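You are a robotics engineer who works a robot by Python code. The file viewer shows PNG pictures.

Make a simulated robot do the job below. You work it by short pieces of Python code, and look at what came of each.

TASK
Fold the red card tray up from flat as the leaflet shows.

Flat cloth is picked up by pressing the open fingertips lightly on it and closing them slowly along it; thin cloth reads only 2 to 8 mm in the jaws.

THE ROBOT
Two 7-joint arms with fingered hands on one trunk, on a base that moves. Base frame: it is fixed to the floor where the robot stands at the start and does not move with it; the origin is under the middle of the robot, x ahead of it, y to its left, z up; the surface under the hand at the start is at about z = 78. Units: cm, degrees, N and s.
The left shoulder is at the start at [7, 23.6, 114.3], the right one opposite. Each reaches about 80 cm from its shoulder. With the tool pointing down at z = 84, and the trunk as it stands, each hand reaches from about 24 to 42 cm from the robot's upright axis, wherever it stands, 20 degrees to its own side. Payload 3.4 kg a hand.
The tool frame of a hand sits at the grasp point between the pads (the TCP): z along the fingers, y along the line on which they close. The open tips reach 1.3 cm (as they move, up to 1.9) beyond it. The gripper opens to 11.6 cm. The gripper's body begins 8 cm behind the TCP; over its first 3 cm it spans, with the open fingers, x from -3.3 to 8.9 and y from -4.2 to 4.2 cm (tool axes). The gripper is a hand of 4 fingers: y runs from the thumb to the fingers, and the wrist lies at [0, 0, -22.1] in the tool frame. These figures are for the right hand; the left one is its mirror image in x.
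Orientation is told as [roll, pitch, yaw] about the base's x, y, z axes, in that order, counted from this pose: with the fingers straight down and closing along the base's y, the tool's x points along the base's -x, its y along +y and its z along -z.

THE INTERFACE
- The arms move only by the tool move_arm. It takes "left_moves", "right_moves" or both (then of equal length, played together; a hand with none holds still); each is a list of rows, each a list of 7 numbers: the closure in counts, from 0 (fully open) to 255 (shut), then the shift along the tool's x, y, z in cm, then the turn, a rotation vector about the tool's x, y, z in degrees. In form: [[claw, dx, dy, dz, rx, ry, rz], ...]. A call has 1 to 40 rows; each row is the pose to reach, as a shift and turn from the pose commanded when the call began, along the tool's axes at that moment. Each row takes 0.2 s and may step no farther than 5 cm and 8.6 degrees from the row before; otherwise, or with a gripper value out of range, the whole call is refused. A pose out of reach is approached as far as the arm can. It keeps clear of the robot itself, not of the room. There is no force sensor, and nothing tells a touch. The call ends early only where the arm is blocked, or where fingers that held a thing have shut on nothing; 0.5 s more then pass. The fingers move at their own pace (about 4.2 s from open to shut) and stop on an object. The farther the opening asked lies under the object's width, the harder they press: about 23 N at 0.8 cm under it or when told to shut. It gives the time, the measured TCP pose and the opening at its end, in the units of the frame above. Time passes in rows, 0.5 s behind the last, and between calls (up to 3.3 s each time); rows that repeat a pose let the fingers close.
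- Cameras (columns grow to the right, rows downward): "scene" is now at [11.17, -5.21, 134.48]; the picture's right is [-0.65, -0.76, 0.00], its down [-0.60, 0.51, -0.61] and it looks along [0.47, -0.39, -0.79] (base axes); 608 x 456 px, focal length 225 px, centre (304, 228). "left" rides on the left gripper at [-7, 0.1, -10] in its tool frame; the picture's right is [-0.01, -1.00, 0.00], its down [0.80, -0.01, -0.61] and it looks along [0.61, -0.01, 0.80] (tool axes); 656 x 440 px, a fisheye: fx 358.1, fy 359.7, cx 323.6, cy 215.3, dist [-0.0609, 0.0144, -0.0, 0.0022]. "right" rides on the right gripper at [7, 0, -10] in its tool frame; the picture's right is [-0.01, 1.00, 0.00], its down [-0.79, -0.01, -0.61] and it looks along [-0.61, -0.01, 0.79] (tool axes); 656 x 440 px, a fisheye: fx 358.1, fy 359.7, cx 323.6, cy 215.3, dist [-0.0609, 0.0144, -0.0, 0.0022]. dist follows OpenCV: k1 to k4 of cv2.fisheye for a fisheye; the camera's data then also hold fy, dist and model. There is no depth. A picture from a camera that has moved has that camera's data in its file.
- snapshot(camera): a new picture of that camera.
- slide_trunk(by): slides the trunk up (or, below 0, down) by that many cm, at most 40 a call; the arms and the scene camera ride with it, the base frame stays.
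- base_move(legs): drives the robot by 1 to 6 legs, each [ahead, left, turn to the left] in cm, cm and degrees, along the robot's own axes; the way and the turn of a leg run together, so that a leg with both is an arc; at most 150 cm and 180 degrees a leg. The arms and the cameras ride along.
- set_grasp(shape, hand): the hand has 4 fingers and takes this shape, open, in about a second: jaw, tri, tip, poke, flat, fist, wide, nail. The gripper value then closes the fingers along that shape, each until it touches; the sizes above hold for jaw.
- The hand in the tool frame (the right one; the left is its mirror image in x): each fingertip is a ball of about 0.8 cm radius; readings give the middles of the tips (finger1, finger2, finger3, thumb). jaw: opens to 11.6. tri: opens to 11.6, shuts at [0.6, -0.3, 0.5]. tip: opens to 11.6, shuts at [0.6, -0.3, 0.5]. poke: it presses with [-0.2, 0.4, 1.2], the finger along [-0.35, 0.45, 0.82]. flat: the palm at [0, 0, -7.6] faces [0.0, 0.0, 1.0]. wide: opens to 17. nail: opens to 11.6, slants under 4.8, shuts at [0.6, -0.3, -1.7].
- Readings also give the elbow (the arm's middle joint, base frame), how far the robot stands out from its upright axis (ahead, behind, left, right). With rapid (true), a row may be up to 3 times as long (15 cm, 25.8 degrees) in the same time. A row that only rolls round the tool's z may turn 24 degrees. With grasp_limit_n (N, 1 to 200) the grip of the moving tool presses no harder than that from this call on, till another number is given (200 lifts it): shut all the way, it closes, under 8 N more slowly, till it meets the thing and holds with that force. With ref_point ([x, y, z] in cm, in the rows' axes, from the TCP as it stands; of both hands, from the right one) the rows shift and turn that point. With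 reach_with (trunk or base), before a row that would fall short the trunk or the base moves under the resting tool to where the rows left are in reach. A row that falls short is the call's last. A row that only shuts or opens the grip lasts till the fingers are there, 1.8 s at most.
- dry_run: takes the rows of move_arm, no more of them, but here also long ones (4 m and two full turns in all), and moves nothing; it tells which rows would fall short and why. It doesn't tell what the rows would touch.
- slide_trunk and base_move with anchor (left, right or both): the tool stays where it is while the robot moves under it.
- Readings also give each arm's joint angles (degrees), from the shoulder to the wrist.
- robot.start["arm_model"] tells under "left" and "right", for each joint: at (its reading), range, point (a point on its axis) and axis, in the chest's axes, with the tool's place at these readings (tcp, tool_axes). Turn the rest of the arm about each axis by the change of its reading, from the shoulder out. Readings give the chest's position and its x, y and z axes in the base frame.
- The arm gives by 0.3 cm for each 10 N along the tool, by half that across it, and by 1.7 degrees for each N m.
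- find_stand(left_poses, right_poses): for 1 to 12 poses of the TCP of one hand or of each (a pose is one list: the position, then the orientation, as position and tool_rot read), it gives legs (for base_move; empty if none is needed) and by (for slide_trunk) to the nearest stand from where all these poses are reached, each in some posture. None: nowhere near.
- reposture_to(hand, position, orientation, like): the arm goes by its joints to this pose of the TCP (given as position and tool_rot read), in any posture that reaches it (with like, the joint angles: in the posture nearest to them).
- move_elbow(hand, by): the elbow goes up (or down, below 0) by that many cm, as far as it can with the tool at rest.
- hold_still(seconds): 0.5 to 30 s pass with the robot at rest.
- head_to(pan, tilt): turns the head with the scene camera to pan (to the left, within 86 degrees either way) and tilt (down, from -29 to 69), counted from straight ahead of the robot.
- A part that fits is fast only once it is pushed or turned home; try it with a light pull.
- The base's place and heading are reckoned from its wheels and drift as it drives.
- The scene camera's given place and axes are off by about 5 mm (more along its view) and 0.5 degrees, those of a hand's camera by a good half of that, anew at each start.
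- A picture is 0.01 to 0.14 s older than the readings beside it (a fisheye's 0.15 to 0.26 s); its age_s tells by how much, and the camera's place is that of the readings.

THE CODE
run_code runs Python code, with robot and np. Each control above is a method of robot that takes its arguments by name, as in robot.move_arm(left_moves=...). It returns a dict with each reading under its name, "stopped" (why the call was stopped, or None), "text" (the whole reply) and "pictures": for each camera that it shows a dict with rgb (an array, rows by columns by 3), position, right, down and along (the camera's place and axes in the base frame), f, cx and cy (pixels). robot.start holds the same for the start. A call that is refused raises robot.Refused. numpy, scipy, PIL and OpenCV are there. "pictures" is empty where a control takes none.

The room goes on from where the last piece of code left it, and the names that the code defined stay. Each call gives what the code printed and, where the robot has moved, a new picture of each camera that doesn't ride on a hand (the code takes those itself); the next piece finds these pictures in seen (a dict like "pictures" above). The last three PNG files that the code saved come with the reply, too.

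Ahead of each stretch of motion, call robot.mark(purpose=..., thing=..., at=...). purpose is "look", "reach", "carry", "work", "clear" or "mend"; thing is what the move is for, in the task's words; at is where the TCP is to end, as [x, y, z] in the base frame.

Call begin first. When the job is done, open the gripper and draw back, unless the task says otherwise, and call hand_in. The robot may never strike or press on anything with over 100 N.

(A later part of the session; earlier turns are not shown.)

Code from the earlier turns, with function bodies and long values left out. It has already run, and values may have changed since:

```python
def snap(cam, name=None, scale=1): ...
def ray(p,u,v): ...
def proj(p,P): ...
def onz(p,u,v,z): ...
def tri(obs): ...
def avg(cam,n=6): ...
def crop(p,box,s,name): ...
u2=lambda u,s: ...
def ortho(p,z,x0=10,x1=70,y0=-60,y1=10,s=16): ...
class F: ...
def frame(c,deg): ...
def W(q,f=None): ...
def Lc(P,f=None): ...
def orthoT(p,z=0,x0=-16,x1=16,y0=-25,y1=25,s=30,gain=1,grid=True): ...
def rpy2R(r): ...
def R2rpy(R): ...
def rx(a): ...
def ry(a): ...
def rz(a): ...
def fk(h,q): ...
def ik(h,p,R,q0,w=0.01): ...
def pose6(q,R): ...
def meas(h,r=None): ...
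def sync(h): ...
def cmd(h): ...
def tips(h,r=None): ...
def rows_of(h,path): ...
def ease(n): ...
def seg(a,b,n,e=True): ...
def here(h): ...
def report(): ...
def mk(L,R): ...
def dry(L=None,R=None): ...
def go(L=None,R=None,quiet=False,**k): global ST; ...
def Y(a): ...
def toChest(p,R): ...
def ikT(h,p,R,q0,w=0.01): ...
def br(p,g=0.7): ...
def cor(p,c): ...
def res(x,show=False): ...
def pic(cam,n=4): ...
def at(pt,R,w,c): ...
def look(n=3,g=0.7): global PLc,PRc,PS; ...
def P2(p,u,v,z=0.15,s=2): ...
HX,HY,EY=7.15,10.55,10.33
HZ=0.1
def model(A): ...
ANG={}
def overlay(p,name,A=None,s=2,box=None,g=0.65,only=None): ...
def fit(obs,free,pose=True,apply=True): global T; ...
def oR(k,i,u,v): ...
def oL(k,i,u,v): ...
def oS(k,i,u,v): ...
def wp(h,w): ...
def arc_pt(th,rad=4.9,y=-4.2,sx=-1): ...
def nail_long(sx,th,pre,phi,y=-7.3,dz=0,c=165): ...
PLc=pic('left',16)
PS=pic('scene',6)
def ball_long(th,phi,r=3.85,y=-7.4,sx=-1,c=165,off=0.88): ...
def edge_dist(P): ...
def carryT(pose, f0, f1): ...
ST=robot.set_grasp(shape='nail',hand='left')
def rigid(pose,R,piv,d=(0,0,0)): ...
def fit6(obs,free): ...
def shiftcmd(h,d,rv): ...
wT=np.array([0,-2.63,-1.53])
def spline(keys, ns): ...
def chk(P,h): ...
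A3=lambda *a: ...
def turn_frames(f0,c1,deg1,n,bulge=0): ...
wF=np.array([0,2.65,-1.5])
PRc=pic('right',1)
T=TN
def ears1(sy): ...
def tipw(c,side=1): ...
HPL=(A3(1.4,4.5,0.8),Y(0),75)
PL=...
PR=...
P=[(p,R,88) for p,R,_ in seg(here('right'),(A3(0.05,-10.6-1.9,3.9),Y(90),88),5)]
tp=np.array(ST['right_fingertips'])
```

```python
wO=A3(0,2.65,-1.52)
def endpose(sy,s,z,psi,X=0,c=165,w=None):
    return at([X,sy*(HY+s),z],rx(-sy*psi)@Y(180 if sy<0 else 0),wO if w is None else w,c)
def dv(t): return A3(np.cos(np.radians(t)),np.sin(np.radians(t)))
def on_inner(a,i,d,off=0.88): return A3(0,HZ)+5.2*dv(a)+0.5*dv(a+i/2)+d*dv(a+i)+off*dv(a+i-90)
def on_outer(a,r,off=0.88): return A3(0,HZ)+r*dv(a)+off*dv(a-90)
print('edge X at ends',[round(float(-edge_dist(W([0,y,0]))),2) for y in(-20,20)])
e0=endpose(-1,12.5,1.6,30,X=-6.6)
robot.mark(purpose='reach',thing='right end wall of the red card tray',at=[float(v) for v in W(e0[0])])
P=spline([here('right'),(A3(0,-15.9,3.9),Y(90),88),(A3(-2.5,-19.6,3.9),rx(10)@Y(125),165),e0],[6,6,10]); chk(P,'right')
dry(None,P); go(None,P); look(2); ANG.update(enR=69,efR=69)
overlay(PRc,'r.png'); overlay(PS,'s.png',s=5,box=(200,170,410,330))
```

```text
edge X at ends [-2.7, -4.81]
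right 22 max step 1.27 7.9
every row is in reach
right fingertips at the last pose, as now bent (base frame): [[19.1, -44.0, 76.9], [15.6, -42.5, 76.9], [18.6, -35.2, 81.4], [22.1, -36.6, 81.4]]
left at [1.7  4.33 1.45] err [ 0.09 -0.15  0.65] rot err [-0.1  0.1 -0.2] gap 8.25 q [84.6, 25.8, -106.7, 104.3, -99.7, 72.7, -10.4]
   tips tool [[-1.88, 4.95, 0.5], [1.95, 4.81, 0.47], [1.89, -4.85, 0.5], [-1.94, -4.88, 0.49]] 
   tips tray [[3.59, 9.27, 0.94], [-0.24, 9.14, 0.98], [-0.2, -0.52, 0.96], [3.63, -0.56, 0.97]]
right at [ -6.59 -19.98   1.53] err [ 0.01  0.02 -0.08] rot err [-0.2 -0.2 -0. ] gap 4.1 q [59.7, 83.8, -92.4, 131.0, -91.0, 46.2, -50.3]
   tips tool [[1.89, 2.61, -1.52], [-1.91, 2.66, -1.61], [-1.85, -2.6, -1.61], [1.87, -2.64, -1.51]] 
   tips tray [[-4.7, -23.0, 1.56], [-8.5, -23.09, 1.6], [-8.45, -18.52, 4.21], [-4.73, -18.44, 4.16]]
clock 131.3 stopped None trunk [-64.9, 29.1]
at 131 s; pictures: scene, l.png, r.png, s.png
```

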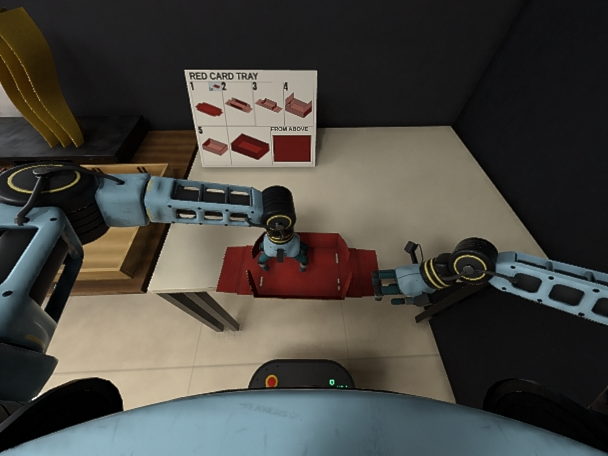

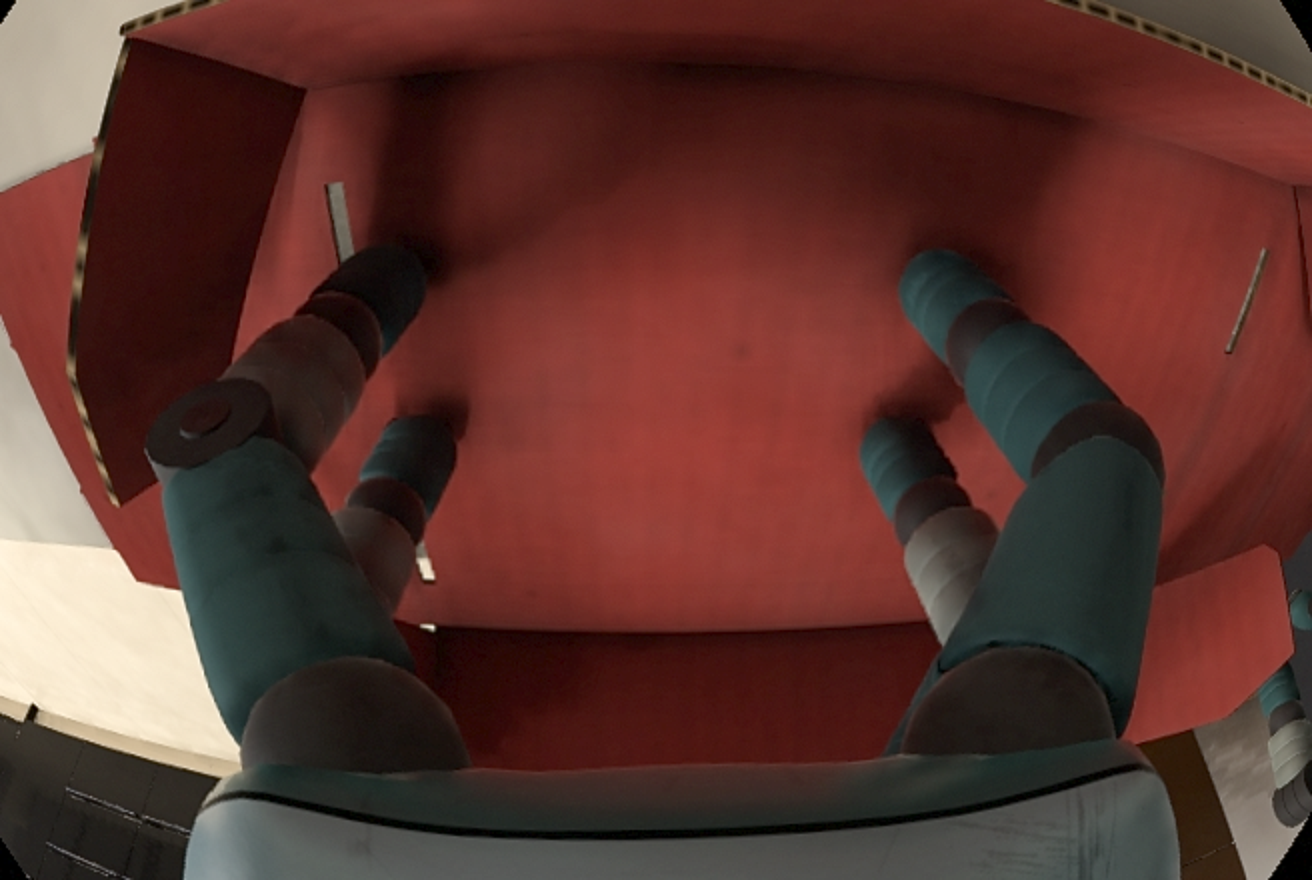

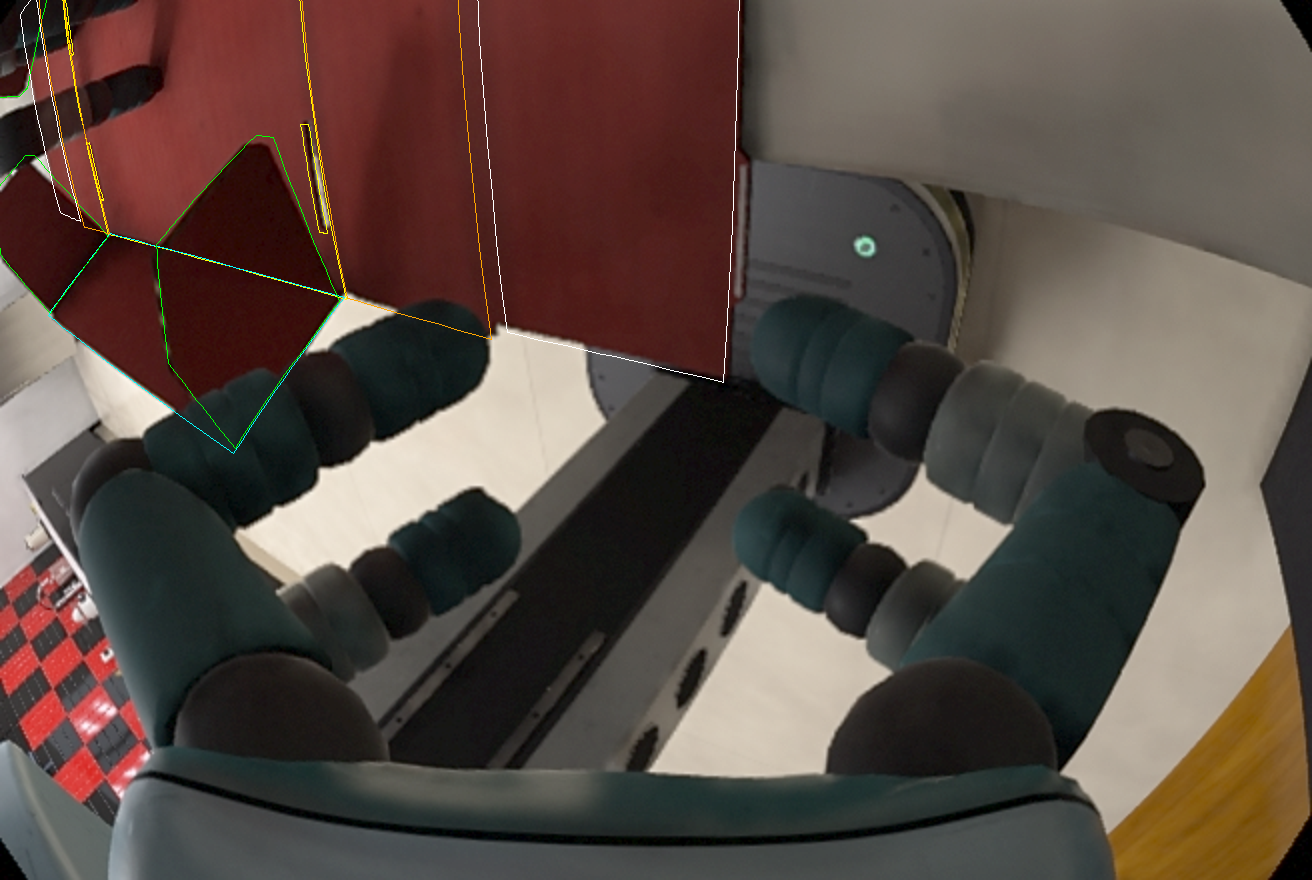

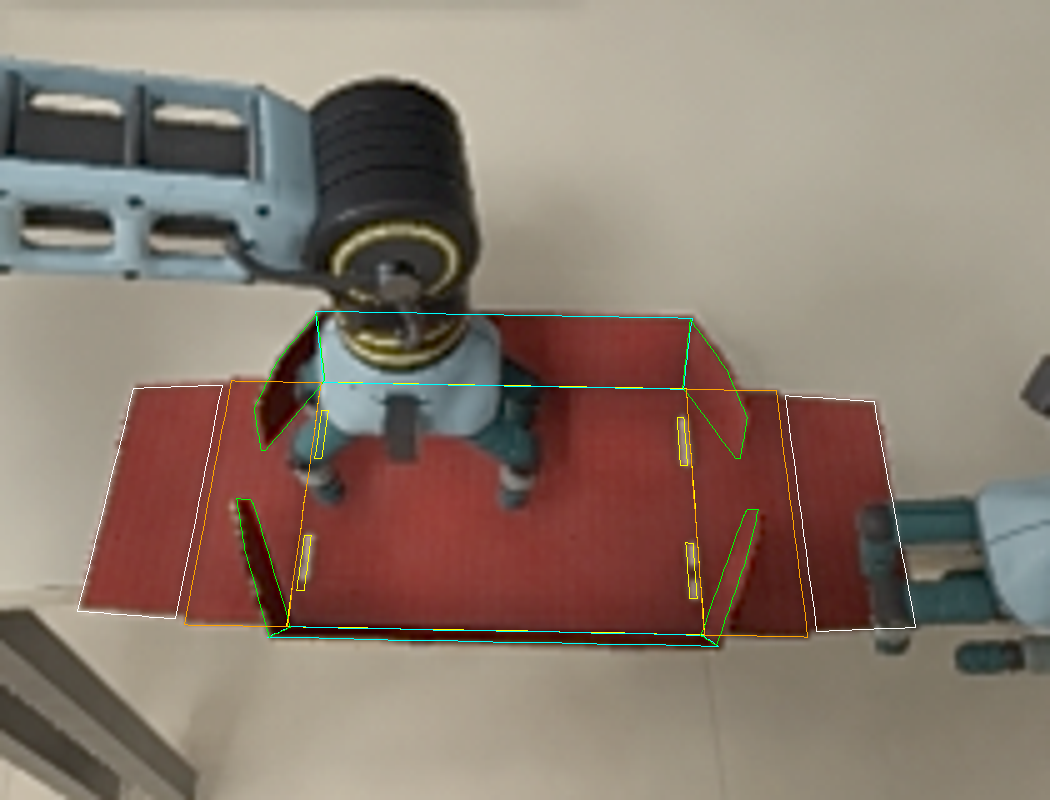

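```python
print(P2(PRc,752,156,0),P2(PRc,1100,220,0))
def raise_end(sy,X0):
    P=[endpose(sy,s,z,31,X=X0) for s,z in[(12.45,0.7),(12.3,-0.4),(11.8,-1.2),(10.8,-1.35),(9.7,-1.3),(9.1,-0.8),(9.0,0.4)]]
    for a,i,d,psi,f in[(15,3,3.2,31,0.02),(23,5,3.1,30,.14),(32,8,2.9,29,.34),(41,10,2.6,28,.56),(50,12,2.2,27,.77),(59,12,1.8,26,.92),(68,12,1.4,24,1),(77,12,1.0,23,1),(85,11,.6,22,1),(90,10,.4,21,1)]:
        s,z=on_inner(a,i,d); P.append(endpose(sy,s,z,psi,X=X0*(1-f)))
    return P
P=raise_end(-1,-6.6); chk(P,'right')
robot.mark(purpose='work',thing='right end wall of the red card tray',at=[float(v) for v in W(P[-1][0])])
go(None,P); look(2); ANG.update(enR=90,efR=90,oR=89,iR=10)
overlay(PRc,'r.png'); overlay(PLc,'l.png'); overlay(PS,'s.png',s=5,box=(200,170,410,330))
```

```text
[ -2.32 -21.54   0.  ] [ -1.99 -26.92   0.  ]
right 17 max step 2.0 2.0
left at [1.73 4.34 1.48] err [ 0.12 -0.14  0.68] rot err [ 0.1 -0.4 -0.1] gap 7.46 q [84.8, 25.8, -106.8, 104.8, -100.2, 72.9, -9.7]
   tips tool [[-1.89, 4.37, 0.51], [1.92, 4.4, 0.46], [1.93, -4.42, 0.53], [-1.8, -4.48, 0.4]] 
   tips tray [[3.62, 8.71, 0.99], [-0.19, 8.74, 1.01], [-0.2, -0.08, 0.93], [3.53, -0.14, 1.08]]
right at [ 0.07 -8.24  5.76] err [ 0.07  0.04 -0.12] rot err [-0.1 -0.   0.1] gap 4.13 q [72.9, 51.1, -90.2, 121.2, -99.3, 64.3, -20.0]
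   tips tool [[1.93, 2.68, -1.45], [-1.93, 2.78, -1.61], [-1.85, -2.6, -1.61], [1.87, -2.64, -1.51]] 
   tips tray [[2.01, -11.26, 6.16], [-1.85, -11.42, 6.27], [-1.78, -6.39, 8.19], [1.94, -6.31, 8.11]]
clock 135.9 stopped None trunk [-64.9, 29.1]
at 136 s; pictures: scene, r.png, l.png, s.png
```

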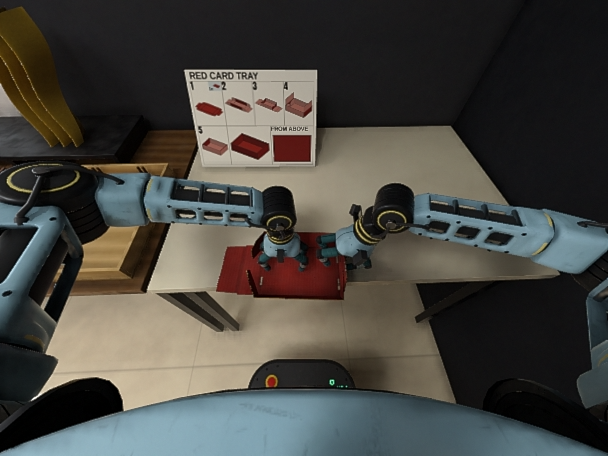

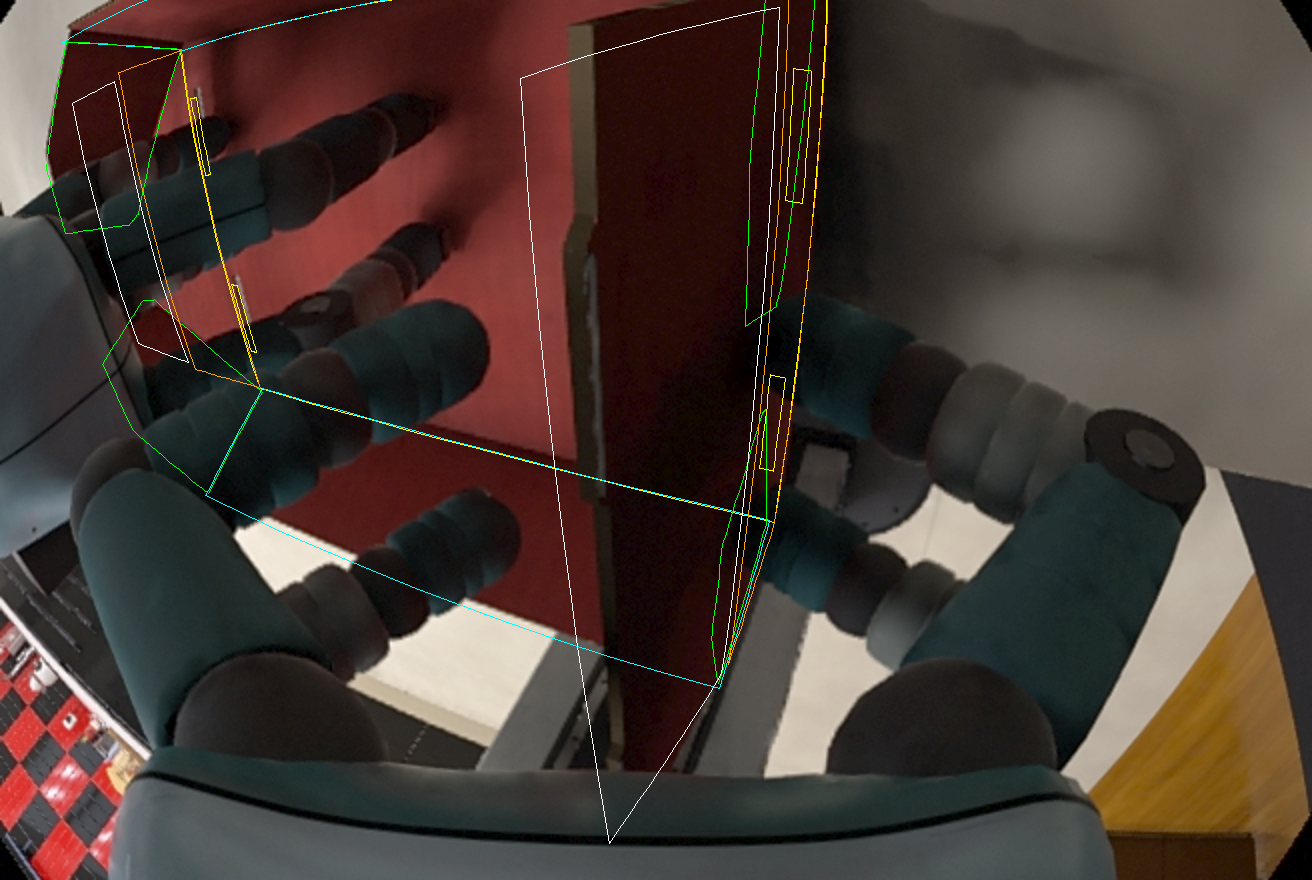

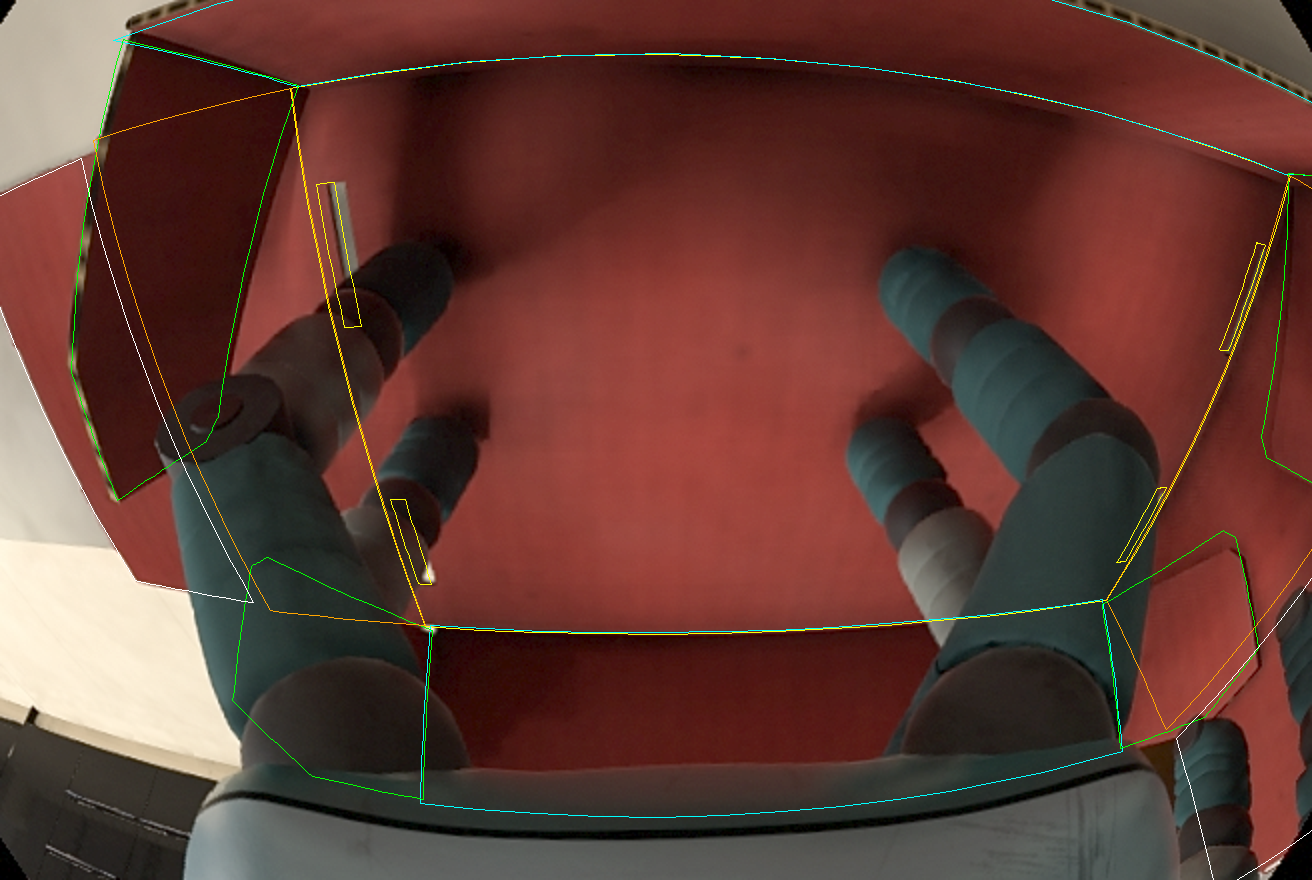

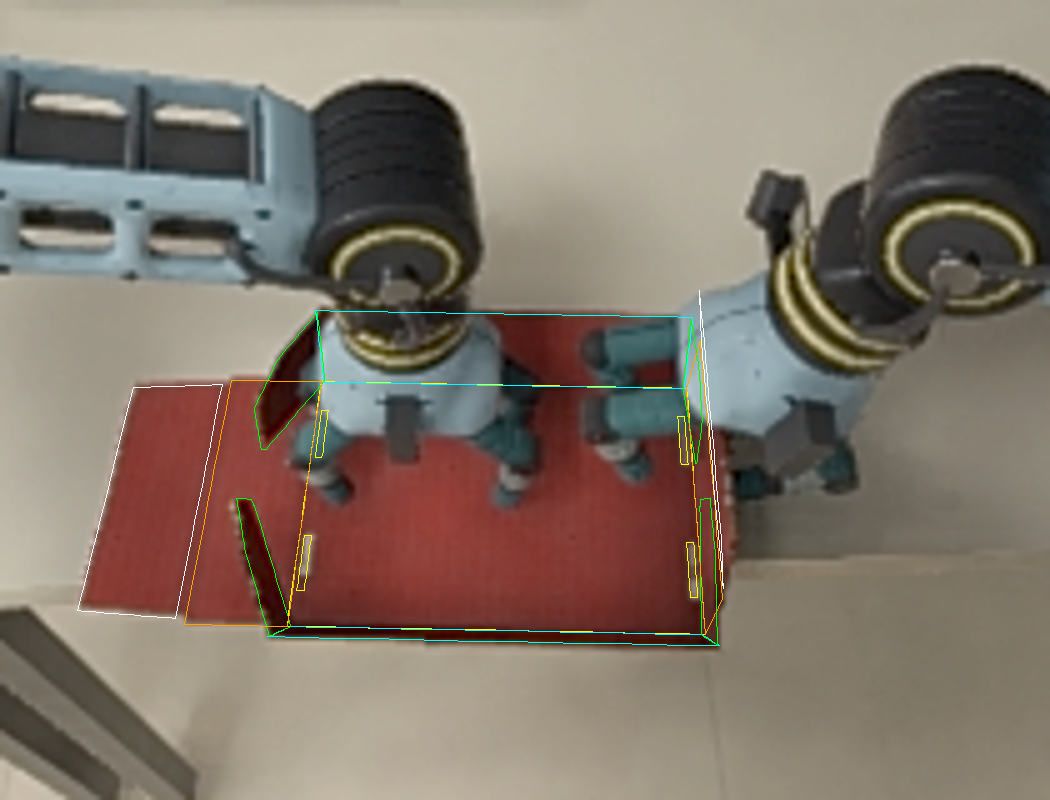

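```python
def curl_and_loop(sy):
    K=[(0.7,6.8,23),(0.3,7.6,26),(-0.4,7.95,29),(-1.1,7.9,31),(-0.9,7.95,33),(0.6,8.1,35),(2.8,7.9,37),(5.3,7.5,39),(7.8,7.4,41),(10.0,7.3,43),(11.6,6.8,46),(12.0,5.4,49),(11.9,3.8,51),(11.7,2.9,52)]
    return [endpose(sy,s,z,psi) for s,z,psi in K]
P=curl_and_loop(-1); chk(P,'right'); dry(None,P)
robot.mark(purpose='work',thing='right inner wall of the red card tray',at=[float(v) for v in W(P[-1][0])])
go(None,P); look(2); ANG.update(enR=70,efR=70,oR=44,iR=30)
overlay(PRc,'r.png',only='oie'); overlay(PS,'s.png',s=5,box=(200,170,410,330),only='oie')
```

```text
right 14 max step 2.53 3.0
every row is in reach
right fingertips at the last pose, as now bent (base frame): [[25.8, -45.1, 80.8], [22.2, -43.8, 80.9], [23.5, -40.7, 85.1], [27.0, -42.1, 85.0]]
left at [1.73 4.31 1.48] err [ 0.12 -0.16  0.68] rot err [ 0.1 -0.5 -0.1] gap 7.47 q [84.8, 25.8, -106.8, 104.8, -100.2, 72.9, -9.8]
   tips tool [[-1.89, 4.37, 0.51], [1.92, 4.4, 0.46], [1.93, -4.42, 0.53], [-1.8, -4.48, 0.4]] 
   tips tray [[3.62, 8.68, 0.99], [-0.19, 8.72, 1.01], [-0.2, -0.1, 0.93], [3.53, -0.17, 1.09]]
right at [ -0.06 -19.37   4.08] err [-0.06  0.05  0.03] rot err [ 0.1 -0.2  0.1] gap 4.07 q [51.2, 78.3, -81.5, 110.3, -48.5, 46.6, -89.9]
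   tips tool [[1.86, 2.62, -1.6], [-1.93, 2.78, -1.61], [-1.85, -2.6, -1.61], [1.87, -2.64, -1.51]] 
   tips tray [[1.8, -22.24, 3.0], [-1.99, -22.35, 2.87], [-1.93, -19.05, 7.11], [1.79, -18.94, 7.1]]
clock 139.1 stopped None trunk [-64.9, 29.1]
at 139 s; pictures: scene, l.png, r.png, s.png
```

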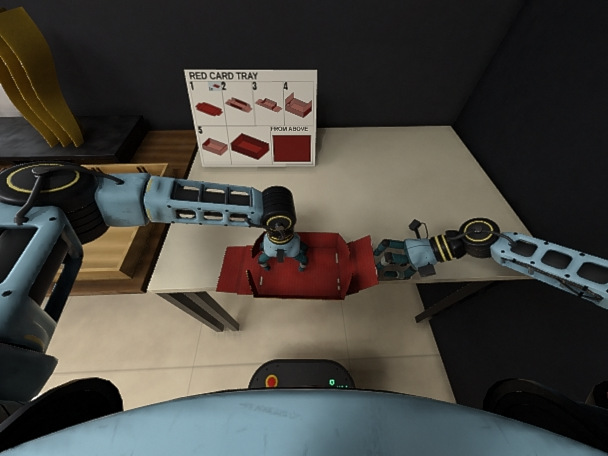

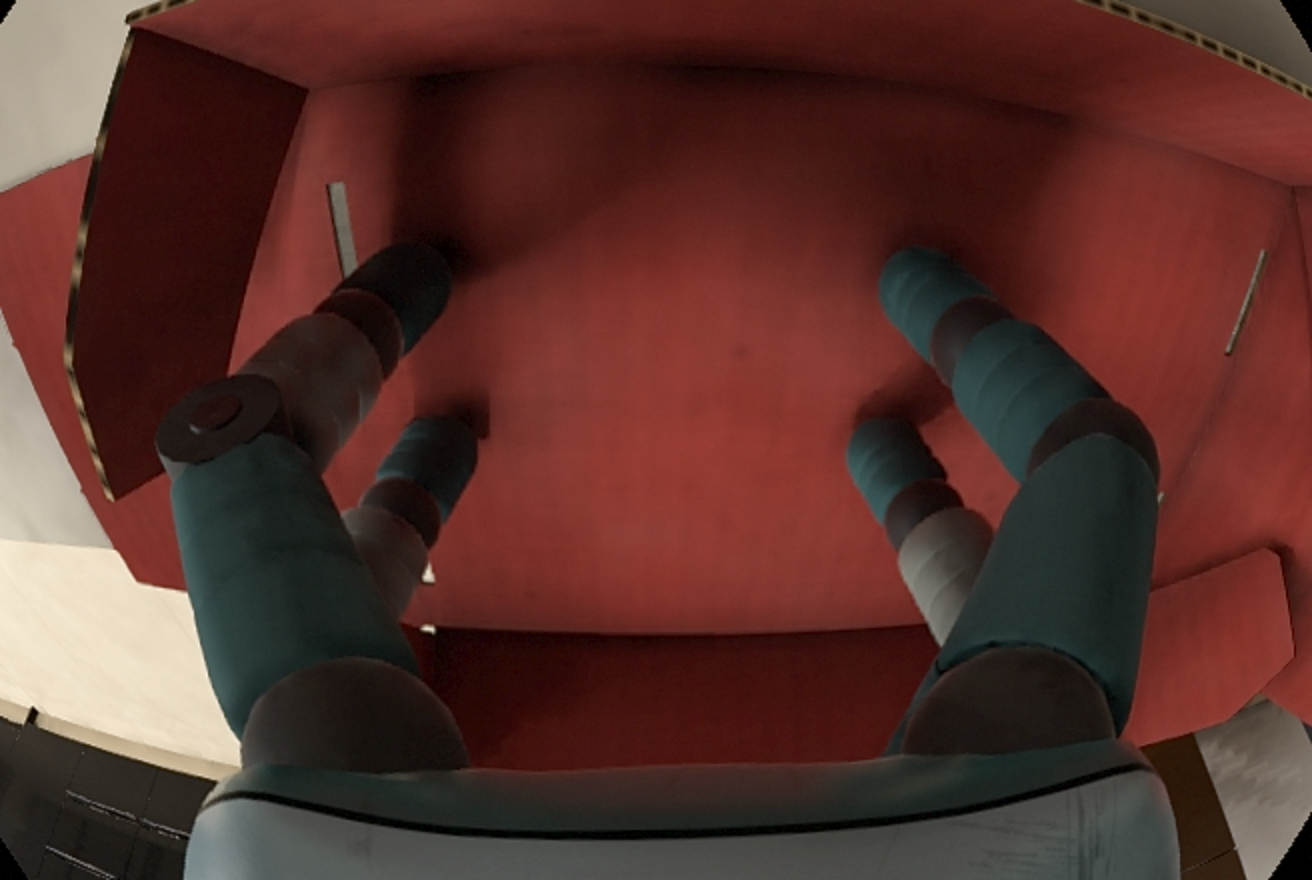

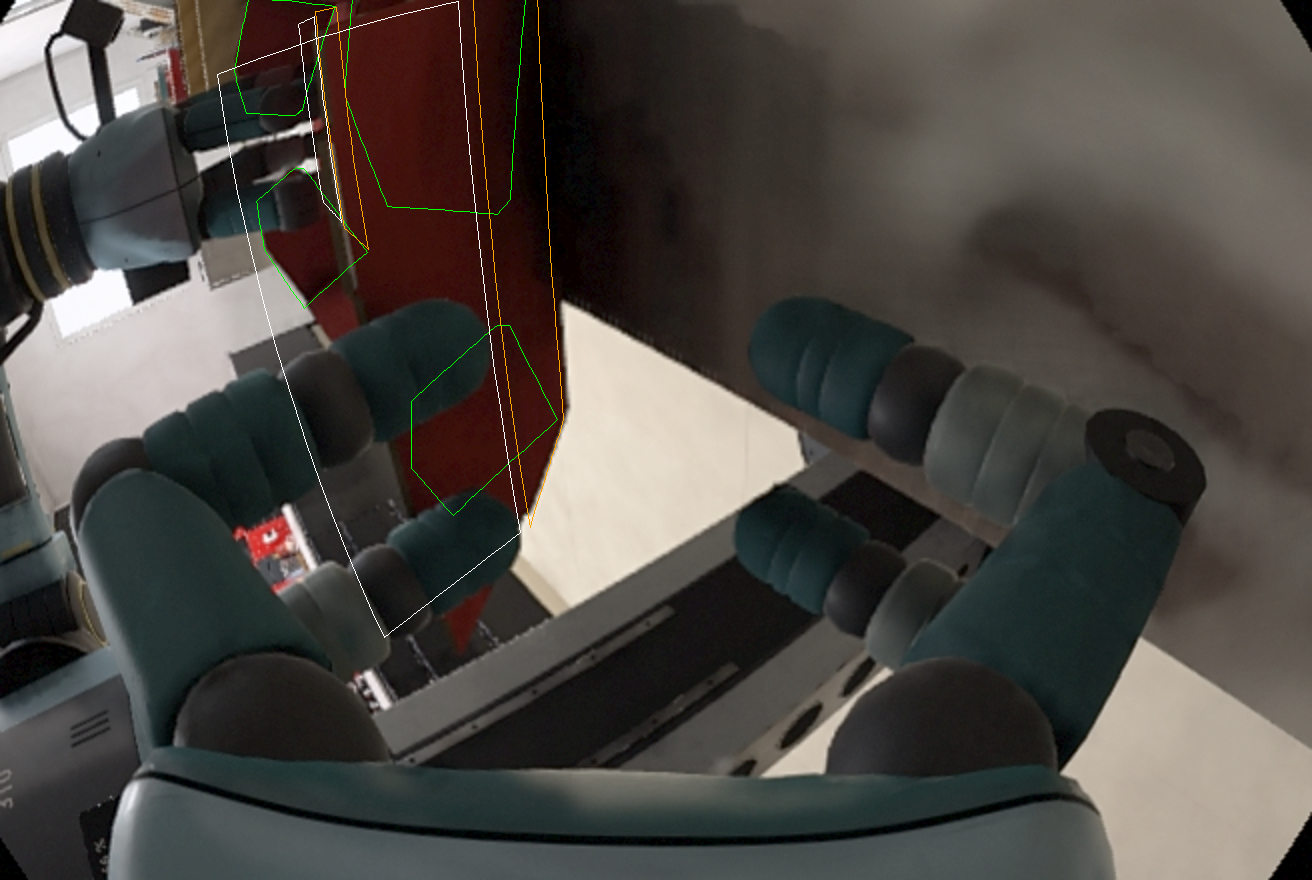

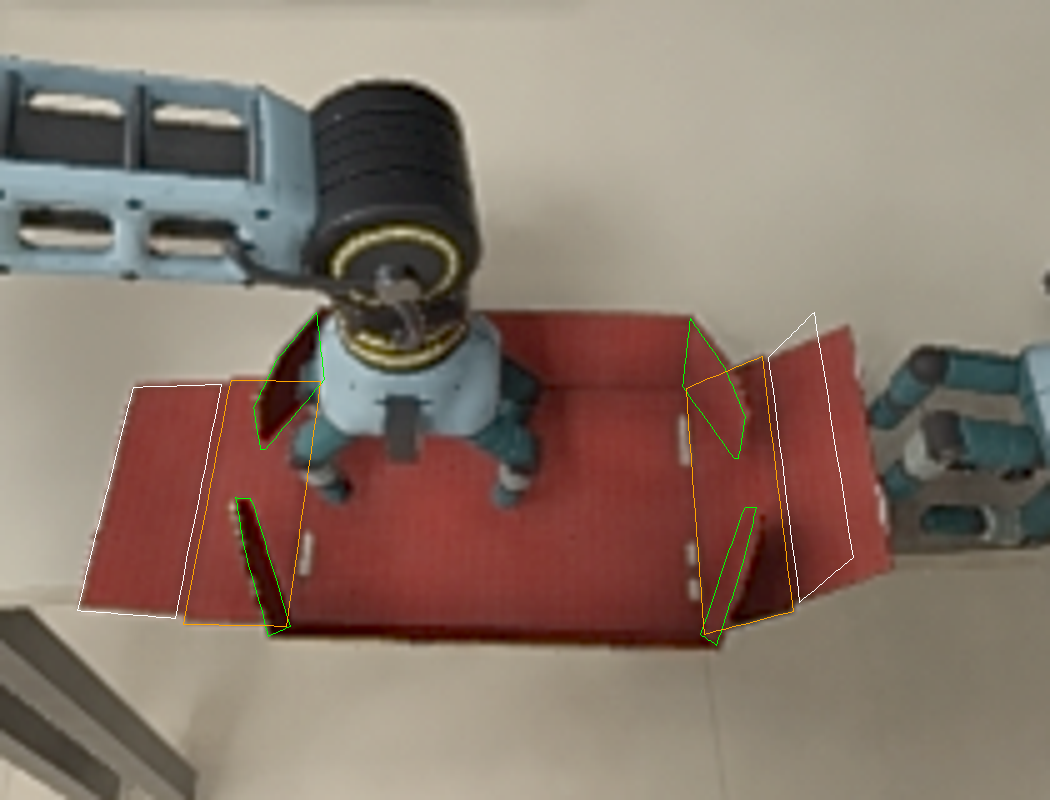

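```python
import inspect
print(wO)
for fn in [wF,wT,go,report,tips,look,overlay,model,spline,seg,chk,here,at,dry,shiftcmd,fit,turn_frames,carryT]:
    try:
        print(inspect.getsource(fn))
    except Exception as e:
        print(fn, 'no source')
print(ANG); print(T, HY,HZ)
look(1)
```

```text
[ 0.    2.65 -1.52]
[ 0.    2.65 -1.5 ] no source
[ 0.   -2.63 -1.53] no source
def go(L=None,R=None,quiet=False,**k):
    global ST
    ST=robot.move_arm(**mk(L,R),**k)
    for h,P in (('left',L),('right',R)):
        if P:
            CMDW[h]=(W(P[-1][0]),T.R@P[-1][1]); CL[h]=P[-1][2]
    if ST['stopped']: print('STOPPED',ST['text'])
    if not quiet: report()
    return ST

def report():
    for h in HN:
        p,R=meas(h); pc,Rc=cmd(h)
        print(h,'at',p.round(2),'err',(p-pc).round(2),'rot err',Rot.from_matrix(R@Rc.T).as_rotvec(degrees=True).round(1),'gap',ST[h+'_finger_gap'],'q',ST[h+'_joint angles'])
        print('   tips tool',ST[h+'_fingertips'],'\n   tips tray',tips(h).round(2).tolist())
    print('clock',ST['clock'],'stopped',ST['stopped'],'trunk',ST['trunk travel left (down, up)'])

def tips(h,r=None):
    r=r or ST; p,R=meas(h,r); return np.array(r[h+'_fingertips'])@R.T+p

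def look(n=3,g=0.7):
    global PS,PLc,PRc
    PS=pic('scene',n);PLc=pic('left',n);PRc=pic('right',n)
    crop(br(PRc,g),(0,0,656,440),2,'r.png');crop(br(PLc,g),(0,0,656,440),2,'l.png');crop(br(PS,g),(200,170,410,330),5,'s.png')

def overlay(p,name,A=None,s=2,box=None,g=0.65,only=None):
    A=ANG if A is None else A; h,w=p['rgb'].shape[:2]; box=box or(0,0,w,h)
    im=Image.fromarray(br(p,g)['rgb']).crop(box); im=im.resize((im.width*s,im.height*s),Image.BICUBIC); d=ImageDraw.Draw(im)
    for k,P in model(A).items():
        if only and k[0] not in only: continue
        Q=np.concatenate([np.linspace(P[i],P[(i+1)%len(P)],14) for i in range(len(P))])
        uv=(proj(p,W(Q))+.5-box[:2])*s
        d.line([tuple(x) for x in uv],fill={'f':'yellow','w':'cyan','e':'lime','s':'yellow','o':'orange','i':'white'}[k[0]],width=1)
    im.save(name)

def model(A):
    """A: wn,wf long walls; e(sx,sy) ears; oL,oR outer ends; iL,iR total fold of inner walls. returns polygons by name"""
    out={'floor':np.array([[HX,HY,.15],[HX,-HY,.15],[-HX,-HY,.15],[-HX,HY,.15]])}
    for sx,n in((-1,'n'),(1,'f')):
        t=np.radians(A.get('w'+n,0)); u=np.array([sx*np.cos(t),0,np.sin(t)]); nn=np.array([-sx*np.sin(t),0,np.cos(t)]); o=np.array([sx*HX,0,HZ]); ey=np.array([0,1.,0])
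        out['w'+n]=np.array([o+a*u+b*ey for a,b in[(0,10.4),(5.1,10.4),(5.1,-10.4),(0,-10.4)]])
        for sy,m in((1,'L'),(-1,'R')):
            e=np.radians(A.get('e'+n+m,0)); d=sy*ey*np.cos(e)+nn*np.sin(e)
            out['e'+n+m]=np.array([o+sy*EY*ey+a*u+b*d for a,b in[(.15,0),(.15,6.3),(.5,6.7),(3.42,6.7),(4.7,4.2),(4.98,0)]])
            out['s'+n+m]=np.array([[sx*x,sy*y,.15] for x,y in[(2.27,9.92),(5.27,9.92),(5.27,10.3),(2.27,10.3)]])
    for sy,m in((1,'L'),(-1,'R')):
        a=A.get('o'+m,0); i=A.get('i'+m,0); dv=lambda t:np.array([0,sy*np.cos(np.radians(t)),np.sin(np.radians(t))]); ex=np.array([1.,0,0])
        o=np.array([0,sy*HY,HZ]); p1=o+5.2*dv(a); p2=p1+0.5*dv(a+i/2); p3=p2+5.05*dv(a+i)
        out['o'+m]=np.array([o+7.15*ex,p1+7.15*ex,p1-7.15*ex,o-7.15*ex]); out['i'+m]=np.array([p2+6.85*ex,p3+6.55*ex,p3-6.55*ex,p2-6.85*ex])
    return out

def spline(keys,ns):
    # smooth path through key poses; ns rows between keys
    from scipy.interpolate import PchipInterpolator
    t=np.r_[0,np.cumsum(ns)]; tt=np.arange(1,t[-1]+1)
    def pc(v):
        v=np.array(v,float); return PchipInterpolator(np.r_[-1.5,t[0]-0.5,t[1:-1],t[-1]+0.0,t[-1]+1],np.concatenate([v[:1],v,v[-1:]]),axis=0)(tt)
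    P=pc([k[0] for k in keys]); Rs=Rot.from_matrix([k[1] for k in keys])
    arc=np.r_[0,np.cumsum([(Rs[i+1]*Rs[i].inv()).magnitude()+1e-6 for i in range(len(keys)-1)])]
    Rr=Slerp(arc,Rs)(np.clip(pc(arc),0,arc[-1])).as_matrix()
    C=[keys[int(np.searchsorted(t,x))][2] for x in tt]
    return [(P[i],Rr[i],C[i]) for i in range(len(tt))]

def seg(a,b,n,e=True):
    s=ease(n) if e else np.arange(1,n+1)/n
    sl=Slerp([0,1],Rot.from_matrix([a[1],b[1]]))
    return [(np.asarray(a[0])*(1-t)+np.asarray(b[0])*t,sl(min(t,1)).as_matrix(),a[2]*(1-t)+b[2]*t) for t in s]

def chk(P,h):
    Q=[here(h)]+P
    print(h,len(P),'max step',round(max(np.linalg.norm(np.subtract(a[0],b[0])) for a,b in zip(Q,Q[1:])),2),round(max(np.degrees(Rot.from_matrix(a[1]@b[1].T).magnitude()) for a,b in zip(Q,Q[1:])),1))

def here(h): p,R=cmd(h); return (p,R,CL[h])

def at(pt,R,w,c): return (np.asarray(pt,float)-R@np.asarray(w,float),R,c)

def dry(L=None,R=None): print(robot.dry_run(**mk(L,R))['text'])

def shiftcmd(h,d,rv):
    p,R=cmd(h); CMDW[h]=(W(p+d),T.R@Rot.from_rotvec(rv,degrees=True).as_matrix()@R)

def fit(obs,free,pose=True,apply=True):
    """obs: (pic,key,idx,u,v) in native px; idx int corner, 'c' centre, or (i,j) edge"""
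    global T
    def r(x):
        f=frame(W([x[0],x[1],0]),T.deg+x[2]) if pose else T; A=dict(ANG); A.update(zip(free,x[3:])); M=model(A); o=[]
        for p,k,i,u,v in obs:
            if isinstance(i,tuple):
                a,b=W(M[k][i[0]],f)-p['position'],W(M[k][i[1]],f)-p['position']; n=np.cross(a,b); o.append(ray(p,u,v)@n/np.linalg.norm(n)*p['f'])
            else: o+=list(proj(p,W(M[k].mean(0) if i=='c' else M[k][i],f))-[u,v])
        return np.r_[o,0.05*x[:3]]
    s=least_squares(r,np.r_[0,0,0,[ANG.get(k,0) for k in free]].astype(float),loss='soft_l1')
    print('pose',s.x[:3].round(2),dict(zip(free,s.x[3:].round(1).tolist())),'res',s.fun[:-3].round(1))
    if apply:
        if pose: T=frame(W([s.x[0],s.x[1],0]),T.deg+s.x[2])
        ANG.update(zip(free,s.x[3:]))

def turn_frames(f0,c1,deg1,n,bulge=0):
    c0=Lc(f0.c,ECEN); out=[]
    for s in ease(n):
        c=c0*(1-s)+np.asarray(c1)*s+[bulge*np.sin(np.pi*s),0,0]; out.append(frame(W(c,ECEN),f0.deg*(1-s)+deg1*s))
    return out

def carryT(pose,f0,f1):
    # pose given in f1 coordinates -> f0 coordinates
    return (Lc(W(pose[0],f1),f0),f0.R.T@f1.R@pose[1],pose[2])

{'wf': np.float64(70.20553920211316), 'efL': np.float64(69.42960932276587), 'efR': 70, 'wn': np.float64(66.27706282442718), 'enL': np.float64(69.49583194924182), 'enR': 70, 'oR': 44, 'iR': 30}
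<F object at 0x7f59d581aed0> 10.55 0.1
at 139 s; pictures: r.png, l.png, s.png
```

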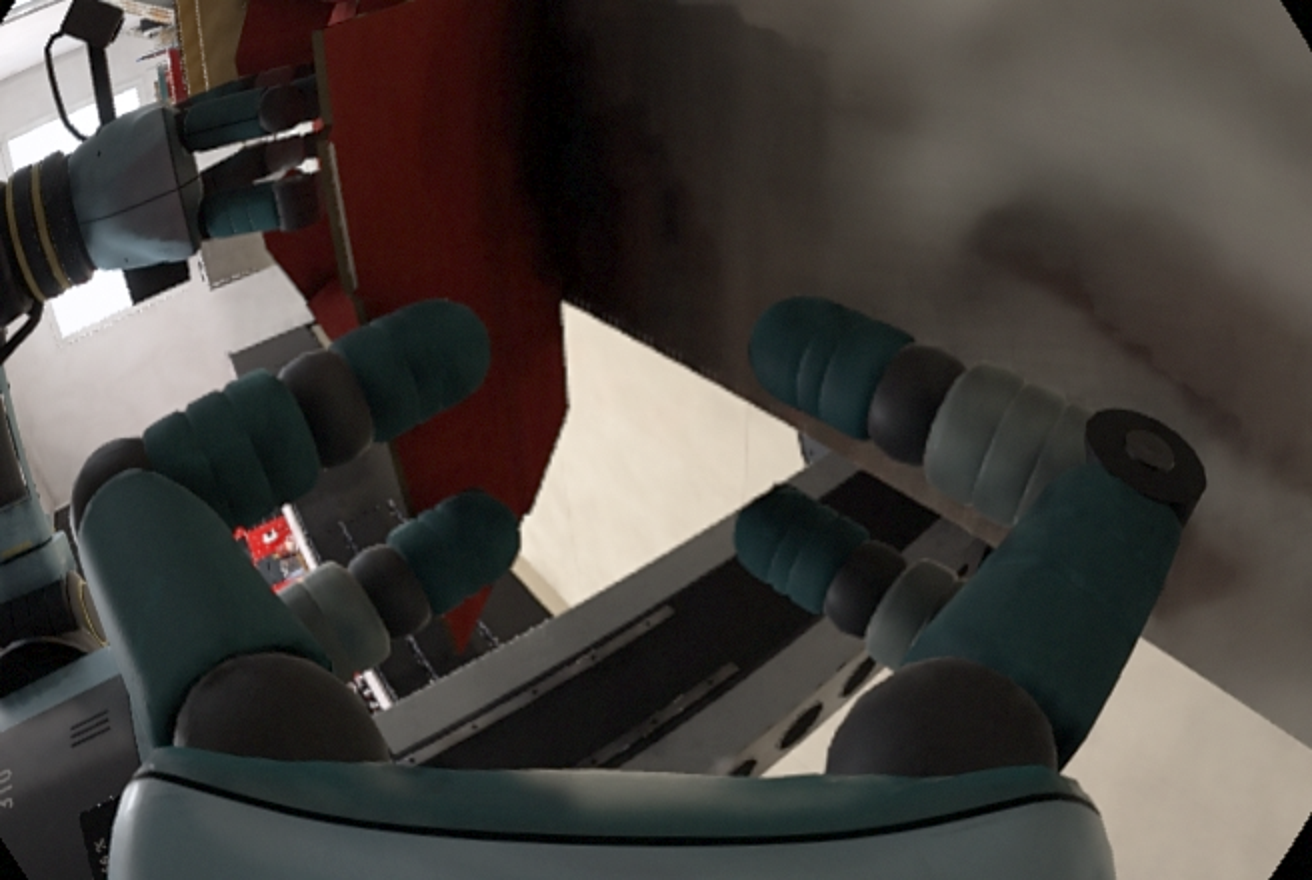

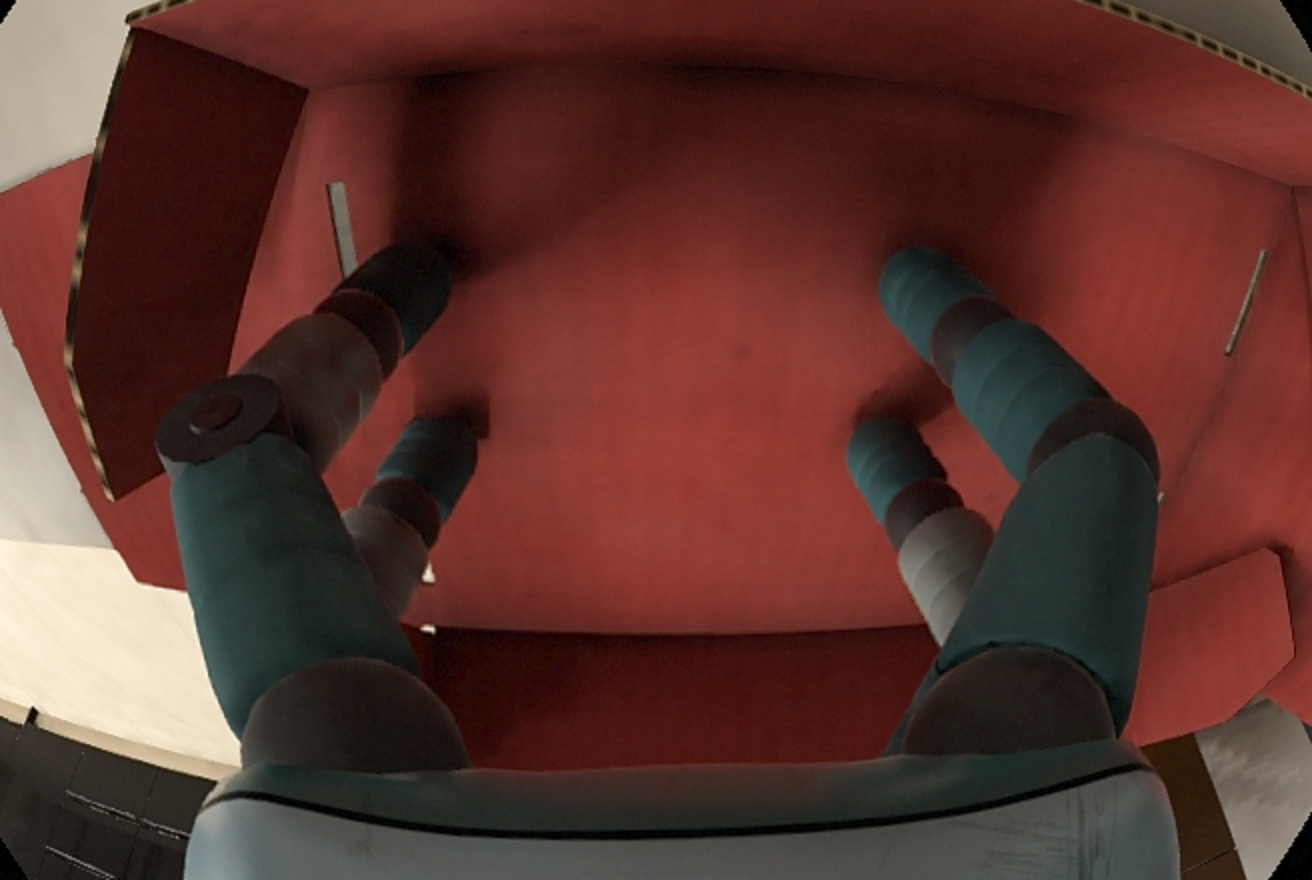

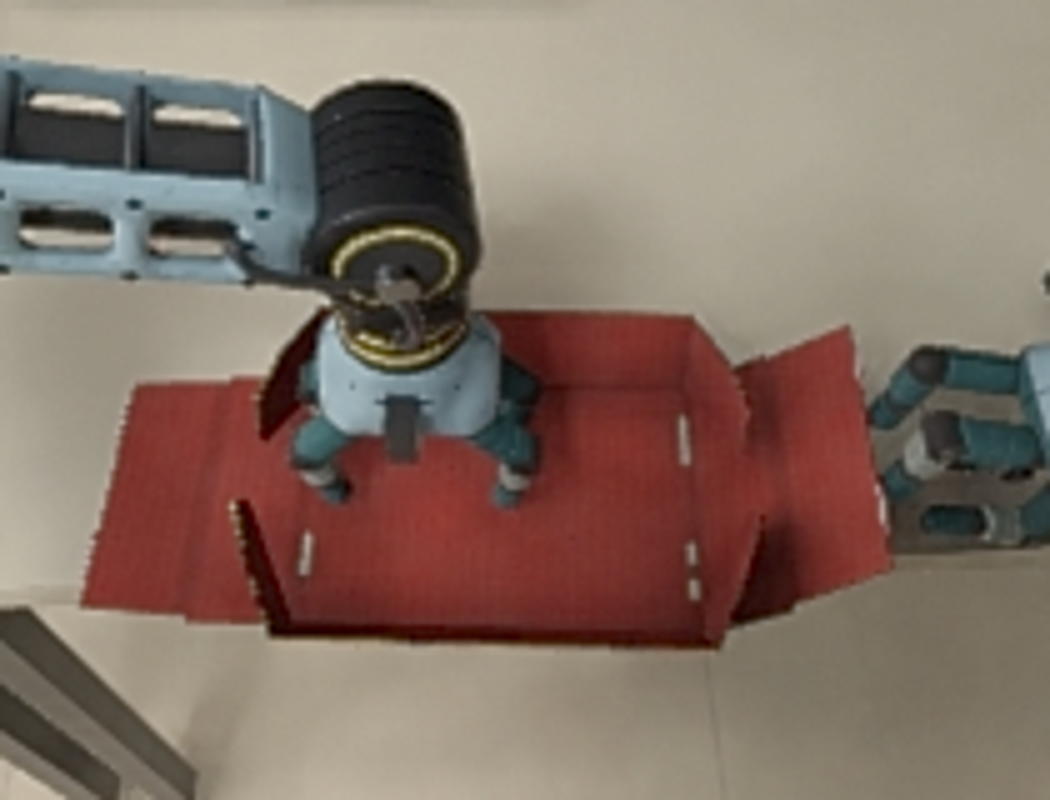

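```python
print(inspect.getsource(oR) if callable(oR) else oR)
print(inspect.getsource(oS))
ANG['iR']=8
fit([oR('iR',1,322,30),oS('iR',1,850,325),oS('iR',2,893,568),oR('oR',2,525,512)],['oR','iR'],pose=False)
overlay(PRc,'r.png');overlay(PS,'s.png',s=5,box=(200,170,410,330))
print(on_inner(ANG['oR'],ANG['iR'],5.05,0)); print(tips('right'))
```

```text
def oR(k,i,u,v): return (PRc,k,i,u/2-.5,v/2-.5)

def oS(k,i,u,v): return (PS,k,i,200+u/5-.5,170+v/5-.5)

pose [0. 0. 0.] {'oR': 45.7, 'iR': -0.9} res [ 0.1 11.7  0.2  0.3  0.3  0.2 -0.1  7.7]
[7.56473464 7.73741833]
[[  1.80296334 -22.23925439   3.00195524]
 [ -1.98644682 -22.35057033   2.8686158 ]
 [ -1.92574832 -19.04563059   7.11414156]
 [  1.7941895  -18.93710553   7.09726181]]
at 139 s; pictures: r.png, s.png
```

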